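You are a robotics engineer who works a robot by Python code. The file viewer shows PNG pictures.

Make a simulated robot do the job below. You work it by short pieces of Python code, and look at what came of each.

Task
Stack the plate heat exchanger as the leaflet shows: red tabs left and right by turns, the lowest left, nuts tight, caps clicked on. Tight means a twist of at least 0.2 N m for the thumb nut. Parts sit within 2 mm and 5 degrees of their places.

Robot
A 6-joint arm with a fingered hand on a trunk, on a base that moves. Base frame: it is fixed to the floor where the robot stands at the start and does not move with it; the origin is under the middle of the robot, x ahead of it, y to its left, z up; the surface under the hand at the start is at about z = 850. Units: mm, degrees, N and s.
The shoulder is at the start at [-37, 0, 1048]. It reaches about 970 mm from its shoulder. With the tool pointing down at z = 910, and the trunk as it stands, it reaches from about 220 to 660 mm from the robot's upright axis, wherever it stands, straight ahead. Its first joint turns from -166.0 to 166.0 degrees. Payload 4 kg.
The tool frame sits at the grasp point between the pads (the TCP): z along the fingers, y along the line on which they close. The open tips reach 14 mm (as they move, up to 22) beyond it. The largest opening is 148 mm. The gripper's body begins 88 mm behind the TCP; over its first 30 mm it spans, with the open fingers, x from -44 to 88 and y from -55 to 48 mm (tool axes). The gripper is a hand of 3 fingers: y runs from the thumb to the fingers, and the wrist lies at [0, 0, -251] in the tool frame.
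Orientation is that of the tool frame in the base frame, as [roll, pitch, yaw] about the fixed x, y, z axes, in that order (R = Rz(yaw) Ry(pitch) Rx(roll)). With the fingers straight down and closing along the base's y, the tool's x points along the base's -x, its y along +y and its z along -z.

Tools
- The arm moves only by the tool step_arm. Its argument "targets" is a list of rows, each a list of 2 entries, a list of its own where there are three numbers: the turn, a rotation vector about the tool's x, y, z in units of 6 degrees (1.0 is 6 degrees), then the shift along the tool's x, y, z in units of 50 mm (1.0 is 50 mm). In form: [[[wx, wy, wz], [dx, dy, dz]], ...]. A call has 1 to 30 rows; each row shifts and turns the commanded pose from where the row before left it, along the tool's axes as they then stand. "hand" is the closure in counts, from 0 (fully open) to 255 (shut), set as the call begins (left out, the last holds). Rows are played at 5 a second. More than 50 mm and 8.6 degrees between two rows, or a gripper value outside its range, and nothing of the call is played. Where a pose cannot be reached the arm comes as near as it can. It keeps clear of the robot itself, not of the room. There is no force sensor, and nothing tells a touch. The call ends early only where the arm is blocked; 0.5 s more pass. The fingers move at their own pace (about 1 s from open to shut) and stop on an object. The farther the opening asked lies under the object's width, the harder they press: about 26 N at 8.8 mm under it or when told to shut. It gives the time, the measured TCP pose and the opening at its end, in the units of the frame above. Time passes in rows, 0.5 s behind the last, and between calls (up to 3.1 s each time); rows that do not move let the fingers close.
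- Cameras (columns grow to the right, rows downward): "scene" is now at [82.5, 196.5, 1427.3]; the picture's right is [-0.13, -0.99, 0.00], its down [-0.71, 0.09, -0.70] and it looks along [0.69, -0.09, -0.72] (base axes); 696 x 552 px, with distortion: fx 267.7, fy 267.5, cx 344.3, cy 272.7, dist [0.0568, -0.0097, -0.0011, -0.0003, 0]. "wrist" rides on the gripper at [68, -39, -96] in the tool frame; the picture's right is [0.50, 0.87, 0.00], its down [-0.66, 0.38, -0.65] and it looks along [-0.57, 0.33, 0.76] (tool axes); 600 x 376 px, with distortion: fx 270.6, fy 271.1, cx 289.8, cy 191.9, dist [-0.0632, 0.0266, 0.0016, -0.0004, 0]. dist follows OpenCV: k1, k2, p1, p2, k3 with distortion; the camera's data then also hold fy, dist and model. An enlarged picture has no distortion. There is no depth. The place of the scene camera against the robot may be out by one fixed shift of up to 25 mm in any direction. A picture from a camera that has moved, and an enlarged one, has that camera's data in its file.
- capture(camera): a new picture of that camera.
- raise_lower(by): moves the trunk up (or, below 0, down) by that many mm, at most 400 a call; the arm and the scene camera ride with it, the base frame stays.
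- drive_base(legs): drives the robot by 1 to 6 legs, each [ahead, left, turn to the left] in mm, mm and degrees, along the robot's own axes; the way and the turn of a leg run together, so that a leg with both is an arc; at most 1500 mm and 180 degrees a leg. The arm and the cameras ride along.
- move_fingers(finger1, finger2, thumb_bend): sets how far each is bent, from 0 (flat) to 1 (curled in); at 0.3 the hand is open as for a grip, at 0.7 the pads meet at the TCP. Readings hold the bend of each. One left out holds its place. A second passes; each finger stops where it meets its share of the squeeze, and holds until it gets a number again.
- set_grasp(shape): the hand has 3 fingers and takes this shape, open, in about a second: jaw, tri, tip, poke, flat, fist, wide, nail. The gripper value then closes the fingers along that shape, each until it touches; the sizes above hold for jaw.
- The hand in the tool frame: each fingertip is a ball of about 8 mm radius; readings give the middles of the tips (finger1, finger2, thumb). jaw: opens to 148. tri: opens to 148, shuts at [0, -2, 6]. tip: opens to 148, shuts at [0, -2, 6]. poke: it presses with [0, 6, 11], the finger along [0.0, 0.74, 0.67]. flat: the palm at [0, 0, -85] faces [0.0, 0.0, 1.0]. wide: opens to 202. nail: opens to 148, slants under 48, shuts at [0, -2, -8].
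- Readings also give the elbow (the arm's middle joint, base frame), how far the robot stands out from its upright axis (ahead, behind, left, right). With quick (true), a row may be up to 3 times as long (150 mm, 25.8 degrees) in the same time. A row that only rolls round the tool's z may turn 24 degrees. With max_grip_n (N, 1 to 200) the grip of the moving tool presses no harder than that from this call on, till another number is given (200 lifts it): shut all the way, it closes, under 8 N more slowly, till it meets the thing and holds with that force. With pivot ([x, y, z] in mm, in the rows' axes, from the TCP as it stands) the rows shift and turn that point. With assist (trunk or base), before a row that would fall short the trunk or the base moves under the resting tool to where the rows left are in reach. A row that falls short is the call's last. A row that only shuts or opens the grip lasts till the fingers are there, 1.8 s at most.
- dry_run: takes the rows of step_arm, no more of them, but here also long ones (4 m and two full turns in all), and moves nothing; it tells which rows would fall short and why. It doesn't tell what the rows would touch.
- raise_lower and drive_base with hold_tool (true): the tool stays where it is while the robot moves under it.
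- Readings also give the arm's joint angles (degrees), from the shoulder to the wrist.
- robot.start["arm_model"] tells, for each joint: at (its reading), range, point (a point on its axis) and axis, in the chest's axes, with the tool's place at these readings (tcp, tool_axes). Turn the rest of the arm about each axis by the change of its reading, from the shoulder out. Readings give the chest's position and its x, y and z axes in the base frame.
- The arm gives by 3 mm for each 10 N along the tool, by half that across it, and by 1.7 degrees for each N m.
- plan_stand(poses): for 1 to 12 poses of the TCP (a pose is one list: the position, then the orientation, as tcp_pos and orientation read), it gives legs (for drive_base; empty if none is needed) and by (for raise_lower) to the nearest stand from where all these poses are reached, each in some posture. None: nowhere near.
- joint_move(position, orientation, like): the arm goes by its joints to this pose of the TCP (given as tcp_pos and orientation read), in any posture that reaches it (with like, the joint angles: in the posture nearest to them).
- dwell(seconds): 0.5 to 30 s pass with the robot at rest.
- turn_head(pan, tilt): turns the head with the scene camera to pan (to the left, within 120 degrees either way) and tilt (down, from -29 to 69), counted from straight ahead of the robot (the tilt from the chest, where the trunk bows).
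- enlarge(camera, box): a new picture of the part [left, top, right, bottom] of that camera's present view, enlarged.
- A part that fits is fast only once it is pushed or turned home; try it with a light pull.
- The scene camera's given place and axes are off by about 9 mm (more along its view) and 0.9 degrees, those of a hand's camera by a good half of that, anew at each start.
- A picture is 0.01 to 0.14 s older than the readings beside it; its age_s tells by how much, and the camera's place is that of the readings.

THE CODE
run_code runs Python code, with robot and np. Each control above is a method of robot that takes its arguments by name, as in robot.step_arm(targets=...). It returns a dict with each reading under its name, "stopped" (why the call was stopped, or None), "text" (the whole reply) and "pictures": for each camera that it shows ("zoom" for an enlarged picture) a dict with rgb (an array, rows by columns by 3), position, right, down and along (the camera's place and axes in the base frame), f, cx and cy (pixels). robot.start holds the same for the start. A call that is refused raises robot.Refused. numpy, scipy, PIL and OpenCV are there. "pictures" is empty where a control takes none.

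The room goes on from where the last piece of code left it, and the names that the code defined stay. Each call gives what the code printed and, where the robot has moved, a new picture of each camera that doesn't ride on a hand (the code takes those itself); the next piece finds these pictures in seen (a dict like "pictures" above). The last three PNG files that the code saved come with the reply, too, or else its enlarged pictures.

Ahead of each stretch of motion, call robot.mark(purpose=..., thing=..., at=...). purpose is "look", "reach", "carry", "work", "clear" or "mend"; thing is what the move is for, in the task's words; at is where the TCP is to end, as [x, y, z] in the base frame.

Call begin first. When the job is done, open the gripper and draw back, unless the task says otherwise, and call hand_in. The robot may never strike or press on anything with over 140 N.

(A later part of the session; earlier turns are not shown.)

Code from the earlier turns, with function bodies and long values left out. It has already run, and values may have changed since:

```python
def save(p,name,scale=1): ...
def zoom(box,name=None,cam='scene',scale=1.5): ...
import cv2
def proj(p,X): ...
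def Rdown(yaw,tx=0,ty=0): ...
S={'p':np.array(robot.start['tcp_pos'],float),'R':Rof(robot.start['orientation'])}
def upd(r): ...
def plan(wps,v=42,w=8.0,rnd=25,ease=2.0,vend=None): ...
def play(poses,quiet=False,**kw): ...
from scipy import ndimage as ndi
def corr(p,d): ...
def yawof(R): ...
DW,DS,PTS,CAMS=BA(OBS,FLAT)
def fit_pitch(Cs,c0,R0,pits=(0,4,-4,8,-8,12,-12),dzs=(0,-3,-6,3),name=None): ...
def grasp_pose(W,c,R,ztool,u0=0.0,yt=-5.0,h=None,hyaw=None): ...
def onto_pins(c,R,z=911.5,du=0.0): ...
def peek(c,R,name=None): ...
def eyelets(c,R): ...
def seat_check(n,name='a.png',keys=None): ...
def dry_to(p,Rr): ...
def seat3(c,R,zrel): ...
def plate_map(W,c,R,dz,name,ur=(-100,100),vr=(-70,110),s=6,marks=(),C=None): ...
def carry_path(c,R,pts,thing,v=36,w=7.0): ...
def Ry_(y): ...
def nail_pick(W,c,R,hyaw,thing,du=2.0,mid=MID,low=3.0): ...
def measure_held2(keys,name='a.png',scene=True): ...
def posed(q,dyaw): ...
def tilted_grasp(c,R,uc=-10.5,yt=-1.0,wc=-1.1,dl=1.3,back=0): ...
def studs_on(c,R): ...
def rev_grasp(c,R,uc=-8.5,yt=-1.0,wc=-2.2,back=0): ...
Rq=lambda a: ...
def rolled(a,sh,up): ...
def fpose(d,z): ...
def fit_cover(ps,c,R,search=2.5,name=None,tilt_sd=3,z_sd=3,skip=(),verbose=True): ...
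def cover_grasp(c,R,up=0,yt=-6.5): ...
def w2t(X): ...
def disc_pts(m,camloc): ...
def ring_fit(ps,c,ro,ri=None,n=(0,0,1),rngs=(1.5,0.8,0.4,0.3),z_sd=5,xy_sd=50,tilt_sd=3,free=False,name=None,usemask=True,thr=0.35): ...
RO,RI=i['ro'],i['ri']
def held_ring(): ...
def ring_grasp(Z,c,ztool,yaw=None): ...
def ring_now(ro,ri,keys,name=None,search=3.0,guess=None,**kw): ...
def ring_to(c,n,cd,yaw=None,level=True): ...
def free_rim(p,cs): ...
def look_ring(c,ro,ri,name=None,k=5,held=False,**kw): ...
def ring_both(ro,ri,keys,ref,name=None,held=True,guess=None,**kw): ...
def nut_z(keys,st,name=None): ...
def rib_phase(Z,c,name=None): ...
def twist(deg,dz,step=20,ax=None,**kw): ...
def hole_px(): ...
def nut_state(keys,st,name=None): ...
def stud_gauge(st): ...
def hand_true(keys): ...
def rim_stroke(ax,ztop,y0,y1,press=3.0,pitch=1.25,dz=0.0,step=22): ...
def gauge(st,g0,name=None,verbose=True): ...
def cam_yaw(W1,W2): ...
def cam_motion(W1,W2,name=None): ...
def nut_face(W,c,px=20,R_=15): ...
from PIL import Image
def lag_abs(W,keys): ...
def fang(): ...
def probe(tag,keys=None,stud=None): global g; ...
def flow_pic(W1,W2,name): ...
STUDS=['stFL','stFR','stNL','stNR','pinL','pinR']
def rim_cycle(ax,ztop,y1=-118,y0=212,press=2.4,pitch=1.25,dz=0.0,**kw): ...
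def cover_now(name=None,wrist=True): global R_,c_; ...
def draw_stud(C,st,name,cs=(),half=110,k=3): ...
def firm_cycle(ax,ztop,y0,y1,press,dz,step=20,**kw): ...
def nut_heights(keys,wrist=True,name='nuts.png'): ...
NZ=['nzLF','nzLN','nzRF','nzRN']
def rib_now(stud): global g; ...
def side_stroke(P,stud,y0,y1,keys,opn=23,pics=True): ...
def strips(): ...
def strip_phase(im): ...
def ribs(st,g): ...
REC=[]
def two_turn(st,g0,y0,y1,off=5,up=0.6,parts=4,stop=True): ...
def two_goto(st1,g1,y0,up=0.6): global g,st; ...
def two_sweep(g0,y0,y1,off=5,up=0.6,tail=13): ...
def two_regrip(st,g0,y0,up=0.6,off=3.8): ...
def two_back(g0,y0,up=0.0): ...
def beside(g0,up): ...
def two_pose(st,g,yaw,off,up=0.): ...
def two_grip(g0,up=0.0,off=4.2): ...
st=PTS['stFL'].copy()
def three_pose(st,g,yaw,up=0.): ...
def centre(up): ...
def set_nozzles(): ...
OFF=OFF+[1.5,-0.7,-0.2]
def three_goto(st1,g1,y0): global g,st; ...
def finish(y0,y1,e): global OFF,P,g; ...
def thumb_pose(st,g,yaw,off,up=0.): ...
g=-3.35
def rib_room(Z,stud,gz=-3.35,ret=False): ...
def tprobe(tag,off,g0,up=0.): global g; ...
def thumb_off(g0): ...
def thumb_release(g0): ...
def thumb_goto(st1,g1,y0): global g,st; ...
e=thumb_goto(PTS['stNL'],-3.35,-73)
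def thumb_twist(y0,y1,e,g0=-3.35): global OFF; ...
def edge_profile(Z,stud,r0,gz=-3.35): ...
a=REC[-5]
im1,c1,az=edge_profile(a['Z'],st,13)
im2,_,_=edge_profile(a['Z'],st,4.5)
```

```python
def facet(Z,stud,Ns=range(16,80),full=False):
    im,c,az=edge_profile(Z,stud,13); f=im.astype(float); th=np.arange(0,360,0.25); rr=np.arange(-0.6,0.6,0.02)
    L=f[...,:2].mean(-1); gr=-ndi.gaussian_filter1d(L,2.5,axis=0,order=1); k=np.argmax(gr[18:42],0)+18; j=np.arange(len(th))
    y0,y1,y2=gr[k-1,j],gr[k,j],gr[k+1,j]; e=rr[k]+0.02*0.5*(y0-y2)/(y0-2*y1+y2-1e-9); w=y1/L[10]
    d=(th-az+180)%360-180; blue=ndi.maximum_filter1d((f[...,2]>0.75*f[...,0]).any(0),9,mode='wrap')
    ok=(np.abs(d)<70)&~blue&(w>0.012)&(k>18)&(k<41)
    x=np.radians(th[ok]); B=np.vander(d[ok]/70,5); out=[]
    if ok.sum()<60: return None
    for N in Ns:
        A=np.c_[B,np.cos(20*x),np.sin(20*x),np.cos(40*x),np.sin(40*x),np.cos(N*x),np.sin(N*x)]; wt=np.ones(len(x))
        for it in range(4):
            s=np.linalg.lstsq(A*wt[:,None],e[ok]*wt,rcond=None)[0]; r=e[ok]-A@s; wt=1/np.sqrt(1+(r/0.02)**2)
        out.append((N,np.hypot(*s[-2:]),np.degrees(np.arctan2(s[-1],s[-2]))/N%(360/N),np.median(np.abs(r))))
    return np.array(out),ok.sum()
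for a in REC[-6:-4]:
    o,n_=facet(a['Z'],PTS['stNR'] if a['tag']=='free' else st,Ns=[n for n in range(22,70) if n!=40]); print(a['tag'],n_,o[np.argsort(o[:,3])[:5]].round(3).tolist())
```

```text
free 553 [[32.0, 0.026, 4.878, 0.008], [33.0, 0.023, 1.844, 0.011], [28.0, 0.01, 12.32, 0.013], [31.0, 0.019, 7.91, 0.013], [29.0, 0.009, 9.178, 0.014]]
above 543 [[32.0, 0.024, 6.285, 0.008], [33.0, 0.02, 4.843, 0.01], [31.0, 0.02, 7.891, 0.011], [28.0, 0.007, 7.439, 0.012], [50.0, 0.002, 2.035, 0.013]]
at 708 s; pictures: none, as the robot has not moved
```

```python
def nut_angle(Z,stud):
    im,c,az=edge_profile(Z,stud,13); C=corr(Z,DW); f=im.astype(float); th=np.arange(0,360,0.25); rr=np.arange(-0.6,0.6,0.02)
    L=f[...,:2].mean(-1); gr=-ndi.gaussian_filter1d(L,2.5,axis=0,order=1); sg=np.sign(np.median(gr[24:36].mean(0)[np.abs((th-az+180)%360-180)<30])); gr=gr*sg
    k=np.argmax(gr[18:42],0)+18; j=np.arange(len(th)); y0,y1,y2=gr[k-1,j],gr[k,j],gr[k+1,j]; e=rr[k]+0.01*(y0-y2)/(y0-2*y1+y2-1e-9); w=y1/L[10]
    d=(th-az+180)%360-180; blue=ndi.maximum_filter1d((f[...,2]>0.75*f[...,0]).any(0),9,mode='wrap'); ok=(np.abs(d)<70)&~blue&(w>0.008)&(k>18)&(k<41)
    Z0,c0=S['Z'],S['nutc']; S['Z'],S['nutc']=Z,c; p,pb,strip=ribs(stud,-3.35); S['Z'],S['nutc']=Z0,c0
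    # rib tops: bright blocks just under the edge
    T,Zz=np.meshgrid(np.radians(th),np.linspace(-1.3,-0.7,7)); uv=proj(C,c+np.stack([13.2*np.cos(T),13.2*np.sin(T),Zz],-1)).astype(np.float32)
    b=cv2.remap(Z['rgb'],uv[...,0],uv[...,1],cv2.INTER_CUBIC).astype(float); bl=np.log(b[...,:2].mean(-1).max(0)+10); bl=bl-ndi.uniform_filter1d(bl,72,mode='wrap'); m=(np.abs(d)<50)&~ndi.maximum_filter1d((b[...,2]>0.8*b[...,0]).any(0),31,mode='wrap')
    z20=(bl[m]*np.exp(1j*20*np.radians(th[m]))).mean(); p2=np.degrees(np.angle(z20))/20%18
    if ok.sum()<100: return dict(rib=pb,top=p2,ang=np.nan,n=ok.sum(),amp=0,dev=np.nan,ph=np.nan)
    x=np.radians(th[ok]); A=np.c_[np.vander(d[ok]/70,3),np.cos(20*x),np.sin(20*x),np.cos(32*x),np.sin(32*x)]; wt=np.ones(len(x))
    for it in range(4):
        s=np.linalg.lstsq(A*wt[:,None],e[ok]*wt,rcond=None)[0]; r=e[ok]-A@s; wt=1/np.sqrt(1+(r/0.02)**2)
    ph=np.degrees(np.arctan2(s[-1],s[-2]))/32%11.25; q=pb if abs((pb-p2+9)%18-9)<2 else p2
    cand=q+18*np.arange(5); dev=(cand-ph+5.625)%11.25-5.625; i=np.argmin(np.abs(dev))
    return dict(rib=pb,top=p2,ang=cand[i],n=ok.sum(),amp=np.hypot(*s[-2:]),dev=dev[i],ph=ph)
names=['stFL','stFR','stNL','stNR']
for a in REC:
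    k=min(names,key=lambda k:np.linalg.norm(PTS[k][:2]-a['W']['cmd'][0][:2])); o=nut_angle(a['Z'],PTS[k]); a['o']=o; a['k']=k
    print(k,'%-6s %5.0f'%(a['tag'],yawof(a['W']['cmd'][1])),'rib %4.1f top %4.1f facet %4.1f -> %4.1f dev %4.1f amp %.3f n %d'%(o['rib'],o['top'],o['ph'],o['ang'],o['dev'],o['amp'],o['n']))
```

```text
stFL down       0 rib 14.6 top 14.7 facet  1.6 -> 68.6 dev -0.5 amp 0.018 n 326
stFL shut       0 rib 16.6 top 15.6 facet  2.7 -> 70.6 dev  0.5 amp 0.027 n 136
stFL shut       0 rib 16.6 top 15.6 facet  2.5 -> 70.6 dev  0.6 amp 0.021 n 140
stFL off        4 rib 17.0 top 17.4 facet  5.1 -> 17.0 dev  0.6 amp 0.007 n 248
stFL on         0 rib 16.6 top 17.2 facet  2.8 -> 70.6 dev  0.4 amp 0.023 n 228
stFL shut       0 rib 16.7 top 16.2 facet  1.4 -> 34.7 dev -0.4 amp 0.013 n 232
stFL turn     -27 rib 11.3 top 11.7 facet  2.4 -> 47.3 dev -0.2 amp 0.024 n 267
stFL turn     -54 rib  0.3 top  1.5 facet  7.4 -> 18.3 dev -0.3 amp 0.025 n 347
stFL turn     -80 rib 11.0 top 12.0 facet  4.3 -> 83.0 dev -0.1 amp 0.023 n 351
stFL turn    -107 rib  8.6 top  9.0 facet  6.8 -> 62.6 dev -0.5 amp 0.030 n 194
stFL shut       0 rib 14.5 top 14.1 facet  1.6 -> 68.5 dev -0.6 amp 0.011 n 241
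stFL turn     -27 rib  6.6 top  8.3 facet  4.7 -> 60.6 dev -0.4 amp 0.026 n 182
stFL turn     -54 rib  4.7 top  8.7 facet  1.3 -> 80.7 dev  0.6 amp 0.040 n 185
stFL turn     -67 rib 14.1 top 17.4 facet  2.9 -> 71.4 dev  1.0 amp 0.027 n 221
stFL turn     -80 rib  1.4 top  4.5 facet  1.9 -> 58.5 dev  0.3 amp 0.028 n 222
stFL turn     -93 rib  7.8 top  9.6 facet  1.3 -> 79.8 dev -0.2 amp 0.024 n 213
stNL beside  -150 rib 10.3 top  9.3 facet  7.9 -> 64.3 dev  0.2 amp 0.024 n 553
stNL shut    -150 rib 10.2 top  9.3 facet  7.7 -> 64.2 dev  0.2 amp 0.028 n 352
stNL turn     119 rib  7.1 top  7.2 facet  4.9 -> 61.1 dev  0.0 amp 0.025 n 117
stNL turn     106 rib 12.8 top 13.1 facet  3.9 -> 48.8 dev -0.1 amp 0.023 n 111
stNL shut    -150 rib 12.5 top 11.4 facet  3.4 -> 48.5 dev  0.1 amp 0.024 n 359
stNL turn     119 rib  9.0 top  9.2 facet  6.5 -> 63.0 dev  0.2 amp 0.028 n 121
stNL turn     106 rib 14.2 top 14.4 facet  5.2 -> 50.2 dev  0.0 amp 0.027 n 114
stNL shut    -150 rib 13.4 top 12.2 facet  4.2 -> 49.4 dev  0.2 amp 0.023 n 358
stNL turn    -176 rib 12.6 top 12.4 facet  3.7 -> 48.6 dev -0.0 amp 0.025 n 306
stNL turn     158 rib  3.0 top  3.1 facet  nan ->  nan dev  nan amp 0.000 n 87
stNL turn     132 rib 16.5 top 16.4 facet  nan ->  nan dev  nan amp 0.000 n 93
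stNL turn     106 rib  8.4 top  8.6 facet  nan ->  nan dev  nan amp 0.000 n 27
stNL shut    -150 rib  9.6 top  8.3 facet  6.6 -> 63.6 dev  0.8 amp 0.027 n 295
stNL turn    -176 rib  8.7 top  7.7 facet  6.3 -> 62.7 dev  0.2 amp 0.026 n 377
stNL turn     158 rib  8.5 top  8.1 facet  6.3 -> 62.5 dev -0.1 amp 0.049 n 241
stNL turn     132 rib  8.8 top  8.3 facet  6.6 -> 62.8 dev -0.1 amp 0.025 n 187
stNL turn     106 rib  8.7 top  8.8 facet  6.8 -> 62.7 dev -0.4 amp 0.024 n 143
stNR beside  -176 rib  8.1 top  7.4 facet  1.4 -> 80.1 dev -0.0 amp 0.025 n 560
stNR shut    -176 rib 11.8 top 11.1 facet  5.1 -> 83.8 dev  0.0 amp 0.025 n 330
stNR turn     157 rib  8.9 top  8.8 facet  nan ->  nan dev  nan amp 0.000 n 76
stNR turn     130 rib 18.0 top 18.0 facet  1.6 -> 36.0 dev  0.6 amp 0.024 n 102
stNR turn     103 rib  6.0 top  6.4 facet  5.6 ->  6.0 dev  0.4 amp 0.026 n 138
stNR turn      76 rib 11.9 top 12.4 facet  9.6 -> 65.9 dev -0.0 amp 0.023 n 121
stNR shut    -176 rib  8.4 top  7.8 facet  1.5 -> 80.4 dev  0.1 amp 0.023 n 257
stNR turn     157 rib 17.5 top 17.4 facet  nan ->  nan dev  nan amp 0.000 n 67
stNR turn     130 rib 11.7 top 11.6 facet  nan ->  nan dev  nan amp 0.000 n 75
stNR turn     103 rib 17.2 top 17.9 facet  nan ->  nan dev  nan amp 0.000 n 87
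stNR turn      76 rib 16.9 top 17.5 facet  nan ->  nan dev  nan amp 0.000 n 85
stFR beside    40 rib  9.3 top 10.0 facet  2.4 -> 81.3 dev  0.1 amp 0.024 n 307
stFR shut      40 rib 17.6 top 17.8 facet  nan ->  nan dev  nan amp 0.000 n 90
stFR turn      13 rib  7.2 top  8.0 facet  9.2 -> 43.2 dev  0.3 amp 0.026 n 156
stFR turn     -14 rib  2.5 top  3.4 facet  8.7 -> 20.5 dev  0.6 amp 0.033 n 100
stFR turn     -41 rib  6.2 top  5.3 facet  6.5 ->  6.2 dev -0.3 amp 0.025 n 236
stFR turn     -54 rib  6.3 top  7.3 facet  6.3 ->  6.3 dev  0.0 amp 0.029 n 350
stFR turn     -68 rib  6.1 top  7.6 facet  6.3 ->  6.1 dev -0.1 amp 0.023 n 240
stFL end      -57 rib 14.0 top 16.6 facet  5.2 -> 16.6 dev  0.2 amp 0.026 n 174
stFL more     -67 rib 12.1 top  nan facet  nan ->  nan dev  nan amp 0.000 n 0
stFL open     -67 rib 11.3 top 11.1 facet  7.0 -> 29.3 dev -0.1 amp 0.023 n 275
stNR end     -117 rib 16.0 top 16.3 facet  4.6 -> 16.0 dev  0.1 amp 0.023 n 213
stNR free     -89 rib 17.8 top 17.9 facet  6.5 -> 17.8 dev  0.0 amp 0.025 n 532
stNR shut     -89 rib  4.1 top  3.7 facet 10.8 -> 22.1 dev  0.0 amp 0.024 n 331
stNR push     -89 rib  2.4 top  1.8 facet  9.0 -> 20.4 dev  0.2 amp 0.025 n 337
stNR turn     -96 rib 16.1 top 15.2 facet  4.7 -> 16.1 dev  0.2 amp 0.025 n 347
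stNR turn    -103 rib  4.3 top 14.2 facet  3.6 -> 14.2 dev -0.6 amp 0.025 n 302
stNR turn    -110 rib 15.9 top 14.7 facet  4.3 -> 15.9 dev  0.4 amp 0.025 n 376
stNR turn    -117 rib 16.2 top 14.6 facet  4.8 -> 16.2 dev  0.2 amp 0.025 n 434
stNR turn    -124 rib 15.6 top 14.3 facet  4.2 -> 15.6 dev  0.2 amp 0.025 n 436
stNR free    -115 rib 16.3 top 15.5 facet  4.9 -> 16.3 dev  0.1 amp 0.026 n 553
stNL above    -73 rib  1.7 top  2.3 facet  6.3 -> 73.7 dev -0.2 amp 0.024 n 543
stNL shut     -74 rib  9.5 top  9.2 facet  3.0 -> 81.5 dev -0.3 amp 0.024 n 367
stNL turn     -85 rib  6.7 top 13.5 facet  0.8 -> 67.5 dev -0.8 amp 0.027 n 375
stNL turn     -97 rib  8.4 top  7.7 facet  6.5 -> 62.4 dev -0.4 amp 0.025 n 313
stNL turn    -108 rib  8.9 top  7.5 facet  6.6 -> 62.9 dev  0.1 amp 0.027 n 406
at 708 s; pictures: none, as the robot has not moved
```

```python
def ang(): 
    o=nut_angle(REC[-1]['Z'],st); print('        angle %.1f (rib %.1f top %.1f facet %.1f dev %.1f n %d)'%(o['ang'],o['rib'],o['top'],o['ph'],o['dev'],o['n'])); return o['ang']
play([thumb_pose(st,-3.35,-115,10.5,-1.5)],quiet=True); S['yaw']=-115; tprobe('turn',10.5,-3.35,-1.5); ang()
play([thumb_pose(st,-3.35,y,10.5,-1.5) for y in(-108,-101,-94)],quiet=True); S['yaw']=-94; tprobe('back',10.5,-3.35,-1.5); ang()
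play([thumb_pose(st,-3.35,y,10.5,-1.5) for y in(-87,)],quiet=True); S['yaw']=-87; tprobe('back',10.5,-3.35,-1.5); ang()
```

```text
turn   yaw -115 give out 7.5 lag 3.6 up 2.7 (read 4.8 4.7 1.6) twist cam -0.21 read -0.3 room 9.0 thumb [ -0.2 -15.7   9.1]
        angle 63.0 (rib 9.0 top 7.9 facet 6.4 dev 0.3 n 426)
back   yaw -94 give out 8.1 lag -0.6 up 2.8 (read 5.9 1.0 3.3) twist cam -0.85 read -0.8 room 8.7 thumb [ -0.2 -15.7   9.1]
        angle 62.7 (rib 8.7 top 7.8 facet 6.5 dev -0.0 n 346)
back   yaw -87 give out 8.3 lag -1.9 up 2.8 (read 5.5 -1.0 3.4) twist cam -1.01 read -1.0 room 8.7 thumb [ -0.2 -15.7   9.1]
        angle 62.7 (rib 8.7 top 7.9 facet 6.5 dev -0.1 n 359)
at 711 s; pictures: scene, 6850_zoom.png, 6851_zoom.png, 6852_zoom.png
```

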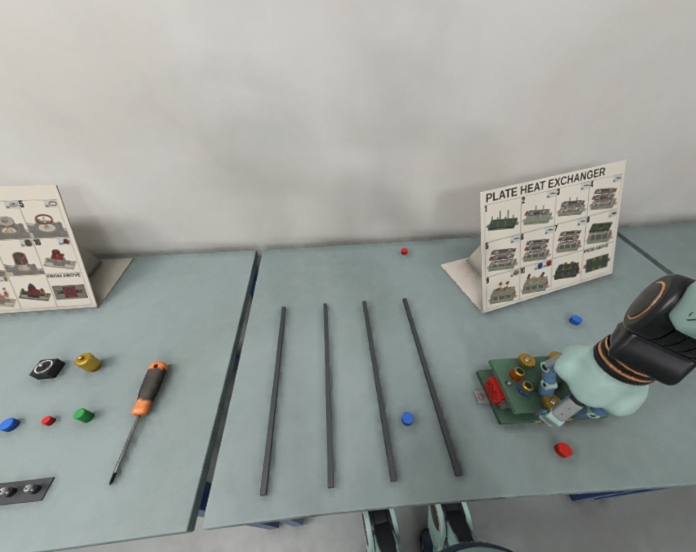

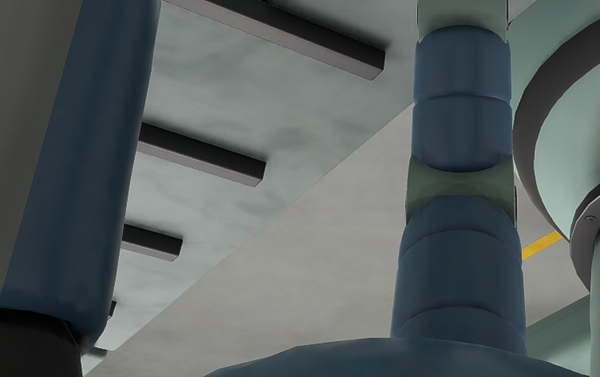

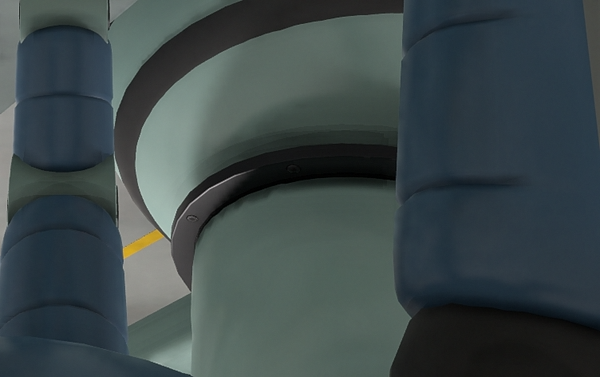

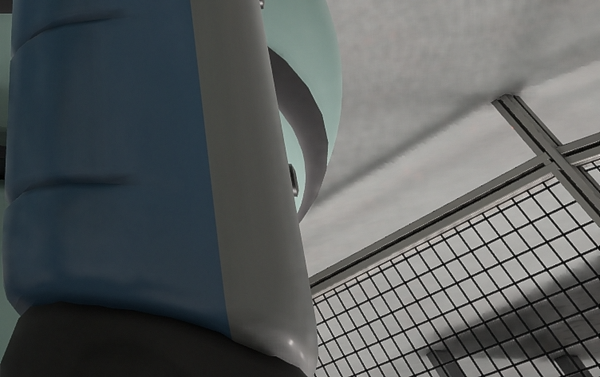

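```python
play([thumb_pose(st,-3.35,-79,10.5,-1.5)],quiet=True); S['yaw']=-79; tprobe('back',10.5,-3.35,-1.5); ang()
```

```text
back   yaw -79 give out 8.0 lag -4.2 up 2.8 (read 5.3 -1.9 3.7) twist cam -1.36 read -1.2 room 8.9 thumb [ -0.2 -15.7   9.1]
        angle 62.9 (rib 8.9 top 8.0 facet 6.6 dev 0.1 n 334)
at 711 s; pictures: scene, 6871_zoom.png, 6872_zoom.png, 6873_zoom.png
```

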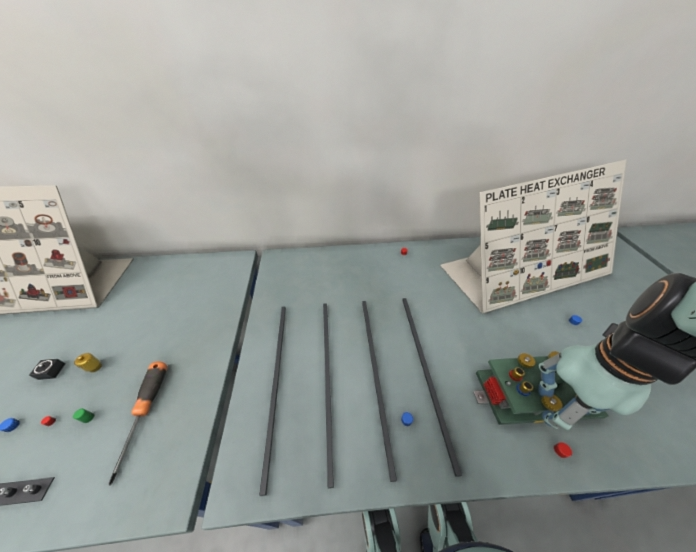

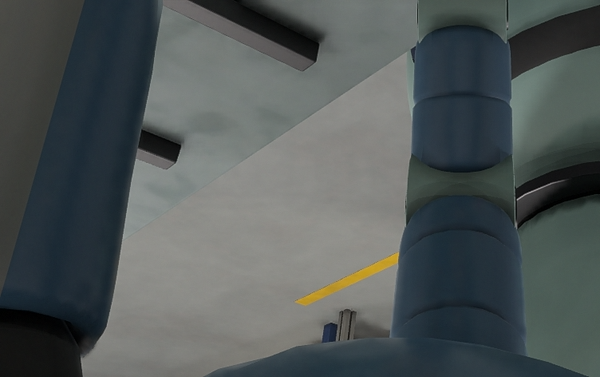

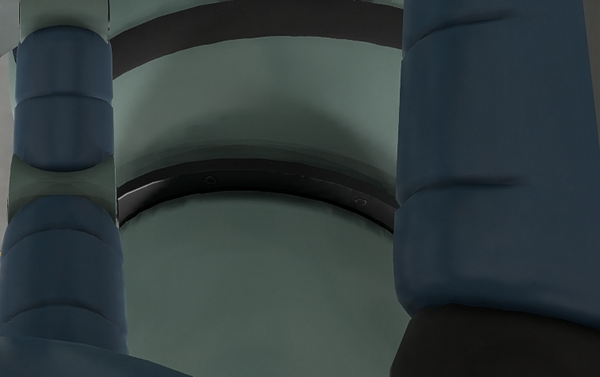

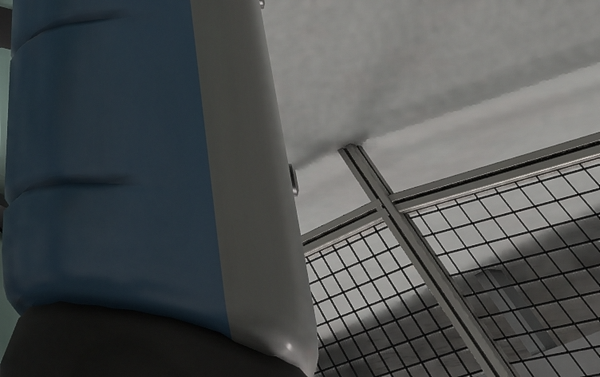

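```python
play([thumb_pose(st,-3.35,y,10.5,-1.5) for y in(-88,-97,-106,-114)],quiet=True,quick=True); S['yaw']=-114; tprobe('turn',10.5,-3.35,-1.5); ang()
thumb_release(-3.35); ang()
robot.mark(purpose='reach',thing='third thumb nut',at=[*map(float,PTS['stFL']+[0,0,-0.6])])
e=thumb_goto(PTS['stFL'],-3.35,88); print(e); ang(); save(REC[-1]['W'],'w_now.png',0.6)
```

```text
turn   yaw -114 give out 8.3 lag 3.9 up 2.6 (read 5.2 5.4 3.5) twist cam -0.45 read -0.4 room 9.1 thumb [  0.1 -14.8   7.7]
        angle 63.1 (rib 9.1 top 8.1 facet 6.4 dev 0.4 n 428)
free   yaw -105 give out -0.2 lag 1.2 up 0.4 (read -3.3 1.3 0.4) twist cam -0.56 read -0.6 room 8.7 thumb [  0.1 -24.    6. ]
        angle 62.7 (rib 8.7 top 8.3 facet 6.6 dev -0.1 n 528)
above  yaw 88 give out 2.9 lag -1.2 up 0.5 (read 4.1 -0.8 -0.9) twist cam -0.70 read -0.9 room 13.3 thumb [  0.  -22.7   6.3]
[-2.88  1.35  0.47]
        angle 31.3 (rib 13.3 top 13.2 facet 8.4 dev 0.4 n 536)
at 718 s; pictures: scene, w_now.png
```

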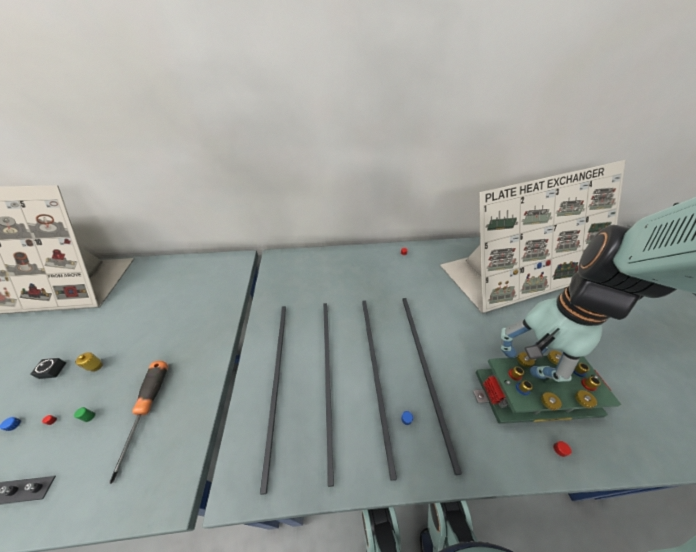

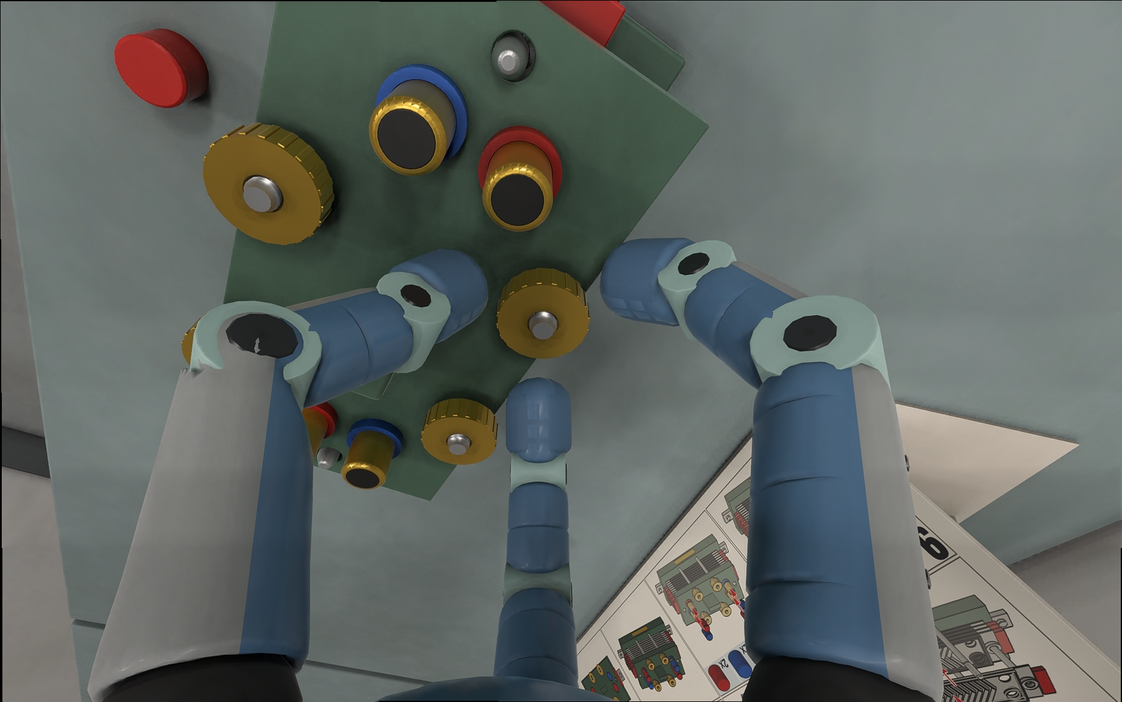

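```python
robot.mark(purpose='work',thing='third thumb nut',at=[*map(float,st+[0,0,-0.6])])
n0=len(REC); thumb_twist(88,48,e)
for a in REC[n0:]:
    o=nut_angle(a['Z'],st); print(a['tag'],'angle %.1f (rib %.1f top %.1f facet %.1f dev %.1f n %d)'%(o['ang'],o['rib'],o['top'],o['ph'],o['dev'],o['n']))
```

```text
shut   yaw 87 give out 1.8 lag 0.2 up 2.2 (read 2.3 0.9 2.2) twist cam -0.85 read -0.7 room 3.1 thumb [  0.1 -17.5   9. ]
turn   yaw 74 give out 3.7 lag 2.6 up 4.3 (read 3.4 3.4 3.5) twist cam -0.39 read -0.3 room 17.3 thumb [ -0.3 -22.4   9.7]
turn   yaw 61 give out 3.7 lag 1.1 up 3.9 (read 4.8 1.6 3.5) twist cam -0.45 read -0.4 room 1.5 thumb [  0.6 -20.3  10.4]
turn   yaw 48 give out 3.2 lag 1.6 up 3.7 (read 5.4 3.0 4.0) twist cam -0.49 read -0.5 room 6.0 thumb [ -0.1 -21.2   9.9]
shut angle 21.1 (rib 3.1 top 3.1 facet 9.8 dev 0.1 n 308)
turn angle 17.3 (rib 17.3 top 17.5 facet 6.2 dev -0.1 n 249)
turn angle 1.5 (rib 1.5 top 1.6 facet 1.3 dev 0.2 n 200)
turn angle 78.0 (rib 6.0 top 6.2 facet 0.3 dev -1.1 n 175)
at 723 s; pictures: scene, w_now.png, strips.png
```

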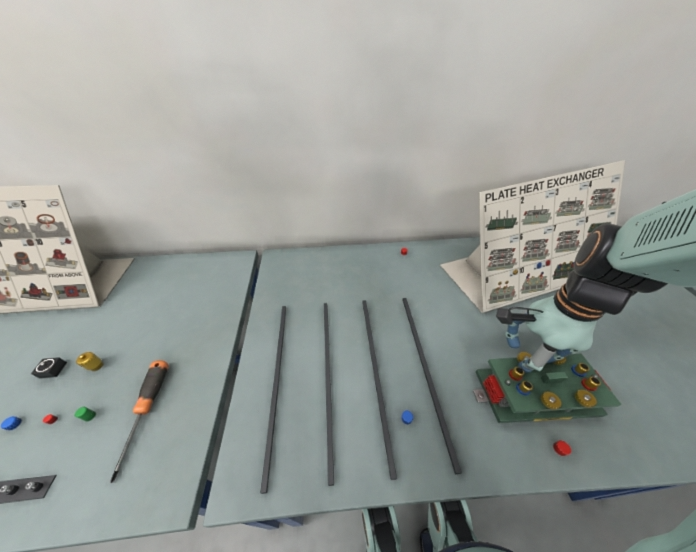

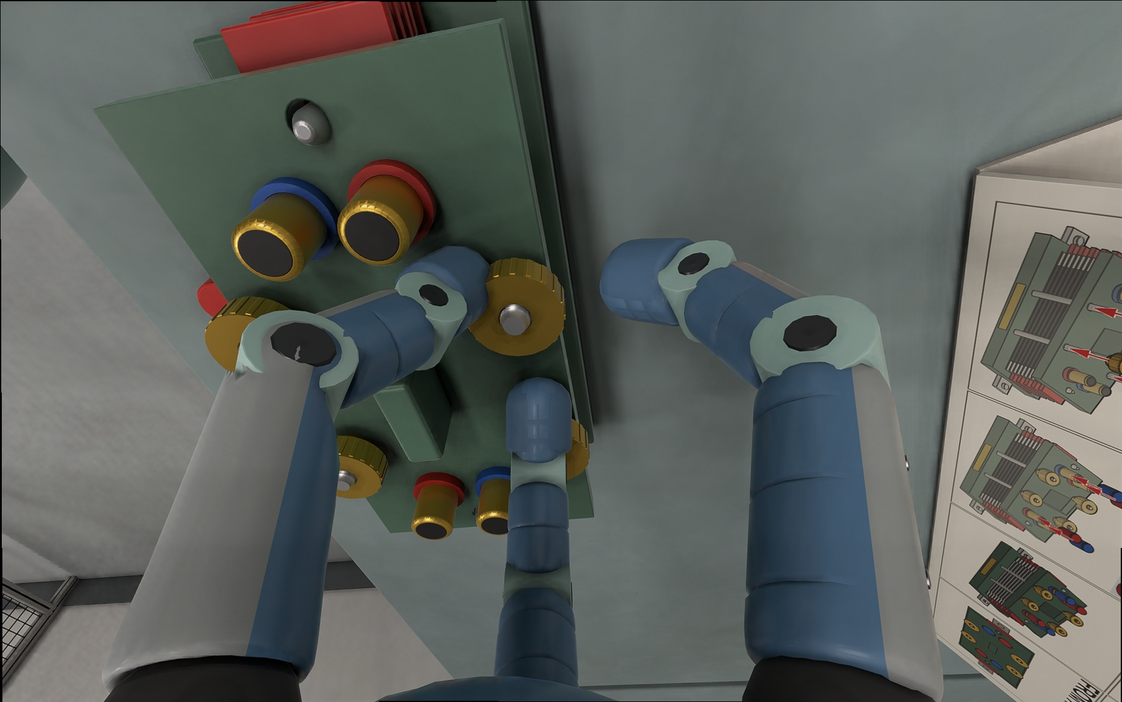

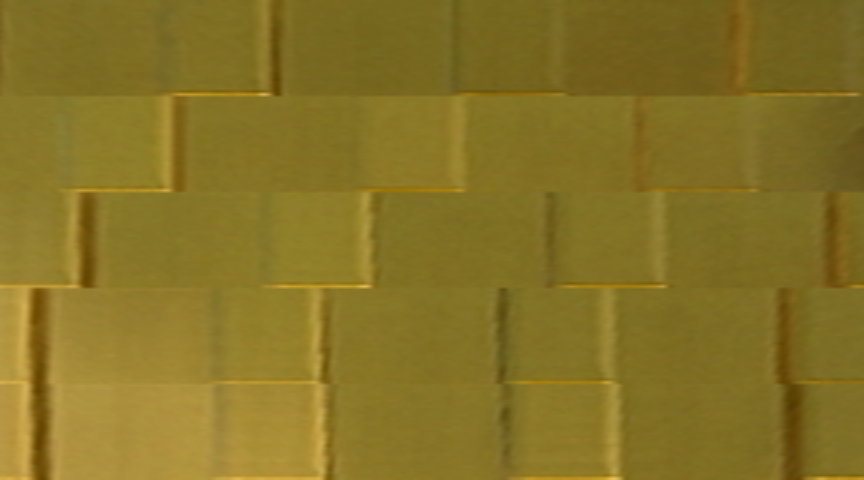

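```python
import inspect
robot.mark(purpose='work',thing='third thumb nut',at=[float(v) for v in thumb_pose(st,-3.35,48,10.5,-1.5)[0]])
thumb_release(-3.35); a=ang()
play([thumb_pose(st,-3.35,y,0,u) for y,u in [(64,1),(72,3),(80,4),(88,5)]],quiet=True); S['yaw']=88
e=tprobe('back',0,-3.35,5); a=ang(); print(e)
```

```text
free   yaw 57 give out -0.1 lag 0.7 up -0.7 (read 0.8 2.6 -0.6) twist cam -0.87 read -1.0 room 7.8 thumb [  0.1 -23.5   5.7]
        angle 79.8 (rib 7.8 top 8.0 facet 1.2 dev -0.2 n 316)
back   yaw 88 give out 0.2 lag 0.7 up -0.7 (read 0.3 2.2 -0.5) twist cam -0.87 read -0.5 room 8.0 thumb [  0.1 -23.5   5.7]
        angle 80.0 (rib 8.0 top 8.1 facet 1.3 dev -0.1 n 509)
[-0.24 -0.66 -0.71]
at 727 s; pictures: scene, 7057_zoom.png, 7058_zoom.png, 7059_zoom.png
```

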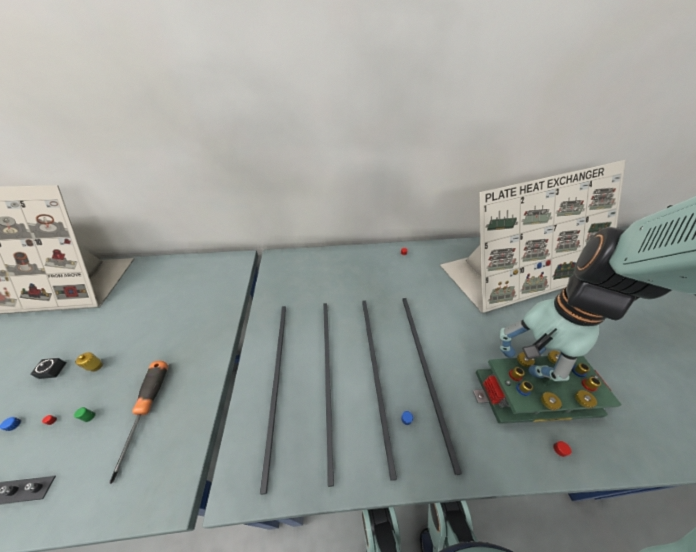

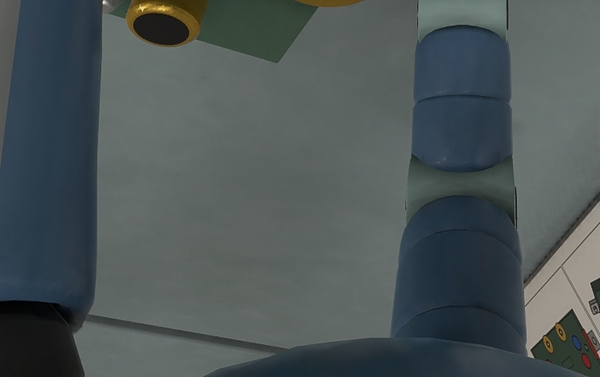

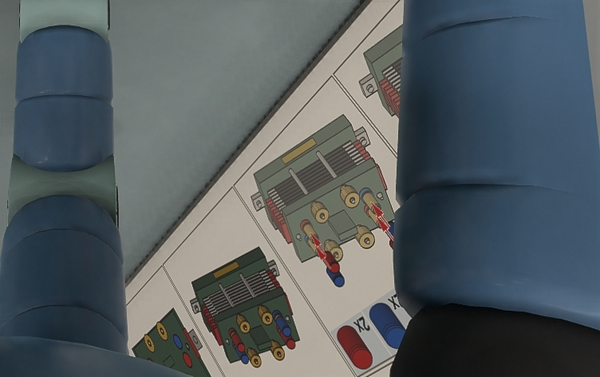

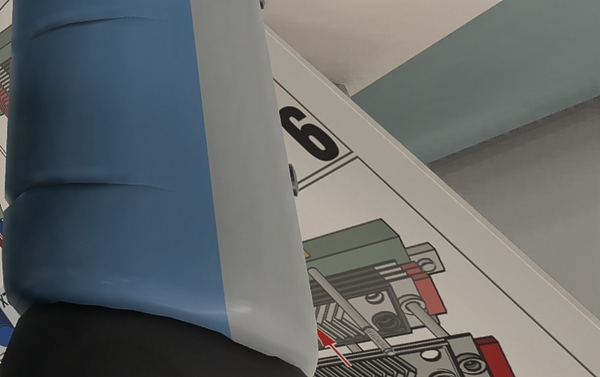

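```python
n0=len(REC)
thumb_twist(88,48,e)
for a in REC[n0:]:
    o=nut_angle(a['Z'],st); print(a['tag'],'angle %.1f (rib %.1f top %.1f facet %.1f dev %.1f n %d)'%(o['ang'],o['rib'],o['top'],o['ph'],o['dev'],o['n']))
```

```text
shut   yaw 87 give out 1.6 lag 1.9 up 2.0 (read 2.4 2.1 2.0) twist cam -0.80 read -0.7 room 1.6 thumb [ -0.9 -17.8   8.5]
turn   yaw 74 give out 3.1 lag 2.2 up 3.8 (read 3.7 3.3 4.4) twist cam -0.41 read -0.4 room 10.2 thumb [  0.2 -21.7   9.2]
turn   yaw 61 give out 3.5 lag 1.8 up 3.8 (read 4.6 2.2 3.7) twist cam -0.65 read -0.7 room 12.6 thumb [  0.  -21.3   9.9]
turn   yaw 48 give out 3.3 lag 2.5 up 4.2 (read 3.1 5.7 3.8) twist cam -0.14 read -0.2 room 12.7 thumb [  0.6 -22.1   9.7]
shut angle 73.6 (rib 1.6 top 1.7 facet 6.2 dev -0.0 n 341)
turn angle 64.2 (rib 10.2 top 10.2 facet 8.2 dev -0.3 n 281)
turn angle 48.6 (rib 12.6 top 12.5 facet 3.9 dev -0.3 n 202)
turn angle 48.7 (rib 12.7 top 13.0 facet 3.3 dev 0.4 n 185)
at 739 s; pictures: scene, w_now.png, strips.png
```

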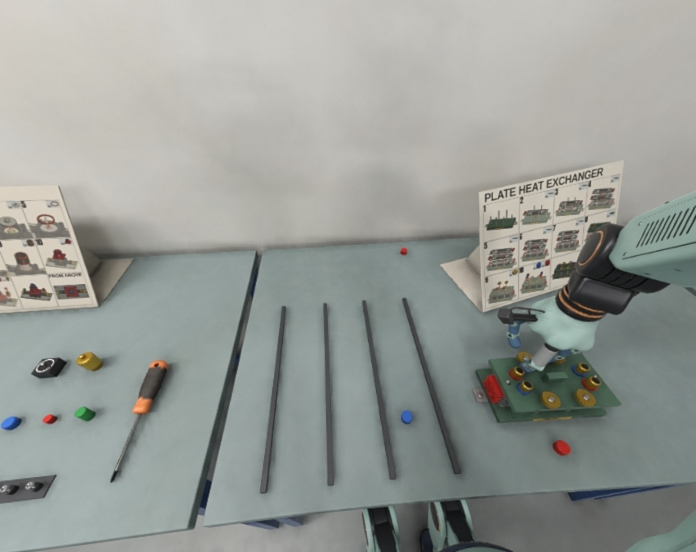

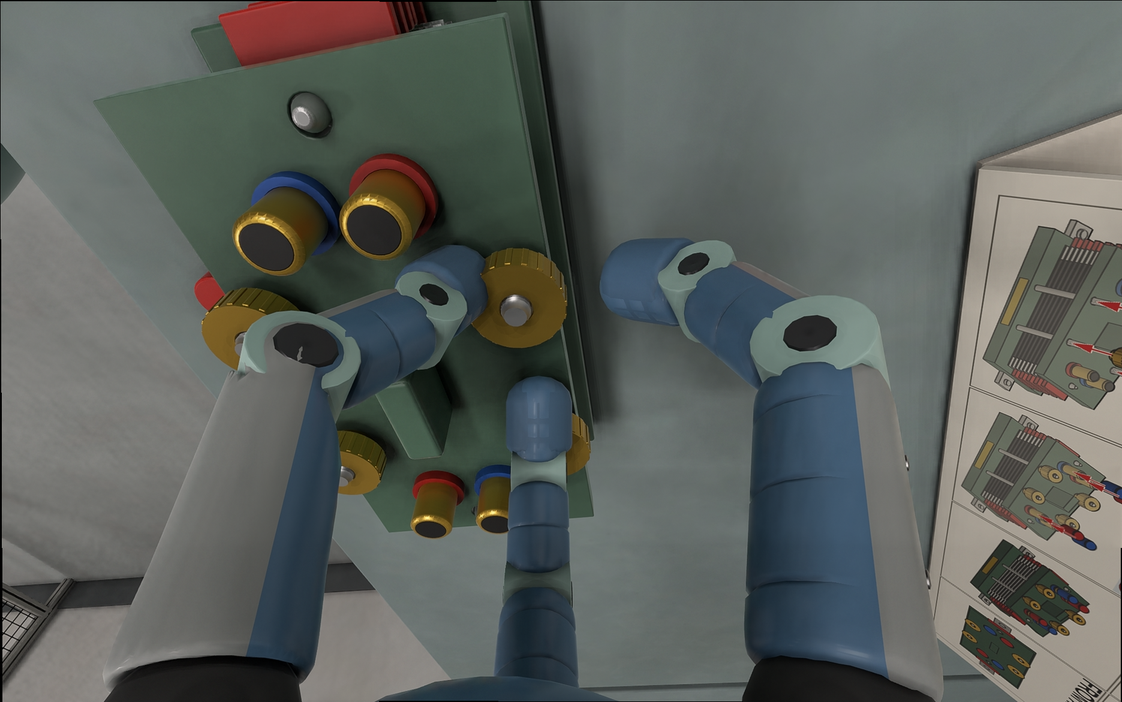

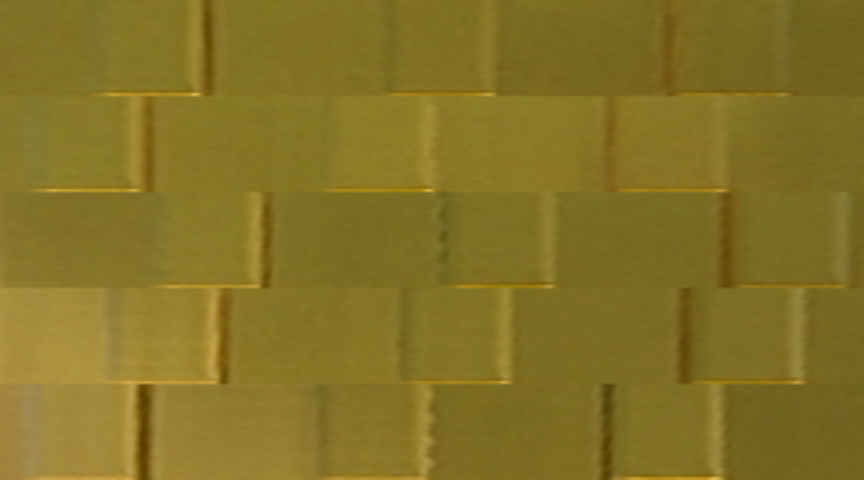

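```python
for k in list(STUDS)+list(NZ): 
    d=PTS[k]-st; print(k,PTS[k].round(1),'dist %.1f dir %.0f'%(np.hypot(*d[:2]),np.degrees(np.arctan2(d[1],d[0]))))
try: print(gauge(st,-3.5))
except Exception as ex: print(ex)
for a in REC[-40:]:
    print(a['tag'],a['p'].round(1))
Z=zoom([190,70,370,183],cam='wrist'); save(Z,'z.png',2)
print(robot.start['text'][:1500])
```

```text
stFL [447.1 144.2 929.5] dist 0.0 dir 0
stFR [443.7  84.3 929.5] dist 59.9 dir -93
stNL [371.4 148.5 929.5] dist 75.9 dir 177
stNR [368.   88.7 929.5] dist 96.7 dir -145
pinL [412.  197.2 917.3] dist 63.6 dir 123
pinR [402.8  35.9 917.1] dist 117.0 dir -112
nzLF [423.3 176.2 932.4] dist 39.9 dir 127
nzLN [397.4 177.6 932.3] dist 59.9 dir 146
nzRF [416.7  56.6 932.2] dist 92.7 dir -109
nzRN [390.8  58.  932.2] dist 103.0 dir -123
  gauge -3.66 (35/47, stud 0.7) stud in tool [ 3.5 -7.8  2.2] yaw cmd 48.0 cam 47.81 ribs in hand 14.4 in room 12.5 tips [[23.9, 14.1, 5.3], [-22.5, 14.2, 5.2], [0.6, -22.1, 9.7]]
-3.663504370612486
turn [442.6  81.7 931.1]
turn [441.8  82.9 931.2]
turn [437.2  83.6 929. ]
turn [438.6  86.7 931.7]
turn [442.3  83.5 931.2]
end [447.7 143.7 928.4]
more [448.3 142.9 933.7]
open [446.3 140.6 933.8]
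end [367.1  91.3 926.7]
free [367.6  90.4 926.7]
shut [369.3  87.6 928.7]
push [365.3  87.6 930.5]
turn [364.2  88.8 930.2]
turn [364.3  90.2 930.5]
turn [365.1  92.3 930.1]
turn [364.7  94.  930.1]
turn [365.4  95.7 930.2]
free [365.3  88.6 928.2]
above [371.7 150.  937.3]
shut [372.7 147.8 929.1]
turn [368.8 145.9 930.2]
turn [369.3 148.4 930.2]
turn [370.2 151.8 930. ]
turn [370.2 153.1 930.1]
back [368.9 148.1 930.2]
back [369.3 146.5 930.2]
back [369.7 143.9 930.2]
turn [370.9 153.  930. ]
free [371.5 149.7 929.3]
above [444.2 145.5 938.3]
shut [449.3 143.9 931.1]
turn [452.9 139.8 931.7]
turn [452.5 140.  931.3]
turn [451.5 138.1 931.1]
free [446.9 143.5 928.2]
back [446.9 143.5 933.2]
shut [449.4 142.1 930.9]
turn [453.6 140.  931.1]
turn [452.4 139.2 931.2]
turn [450.8 137.5 931.6]
time_s: 0.0
tcp_pos: [374.3, -128.7, 1125.5]
orientation: [-180.0, 0.0, -180.0]
gripper_width: 148.0
shape: jaw
bend: [0.3, 0.3, 0.3]
fingertips: [[72.0, 40.9, 5.4], [-70.8, 40.9, 6.0], [-0.7, -81.9, 5.5]]
joint angles: [20.4, -2.4, 0.0, 95.3, 3.7, 77.4, -110.9]
elbow: [50.4, -8.1, 1412.1]
trunk travel left (down, up): [-199.0, 117.0]
robot x, y, heading: [-1.9, 1.9, 0.2]
stands out: [457.0, 309.0, 344.0, 260.0]
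chest position: [-65.6, 0.2, 1053.2]
chest axes: [[0.9838, 0.0, -0.1791], [0.0, 1.0, 0.0], [0.1791, 0.0, 0.9838]]
head pan, tilt: [-7.3, 45.7]
at 743 s; pictures: z.png
```

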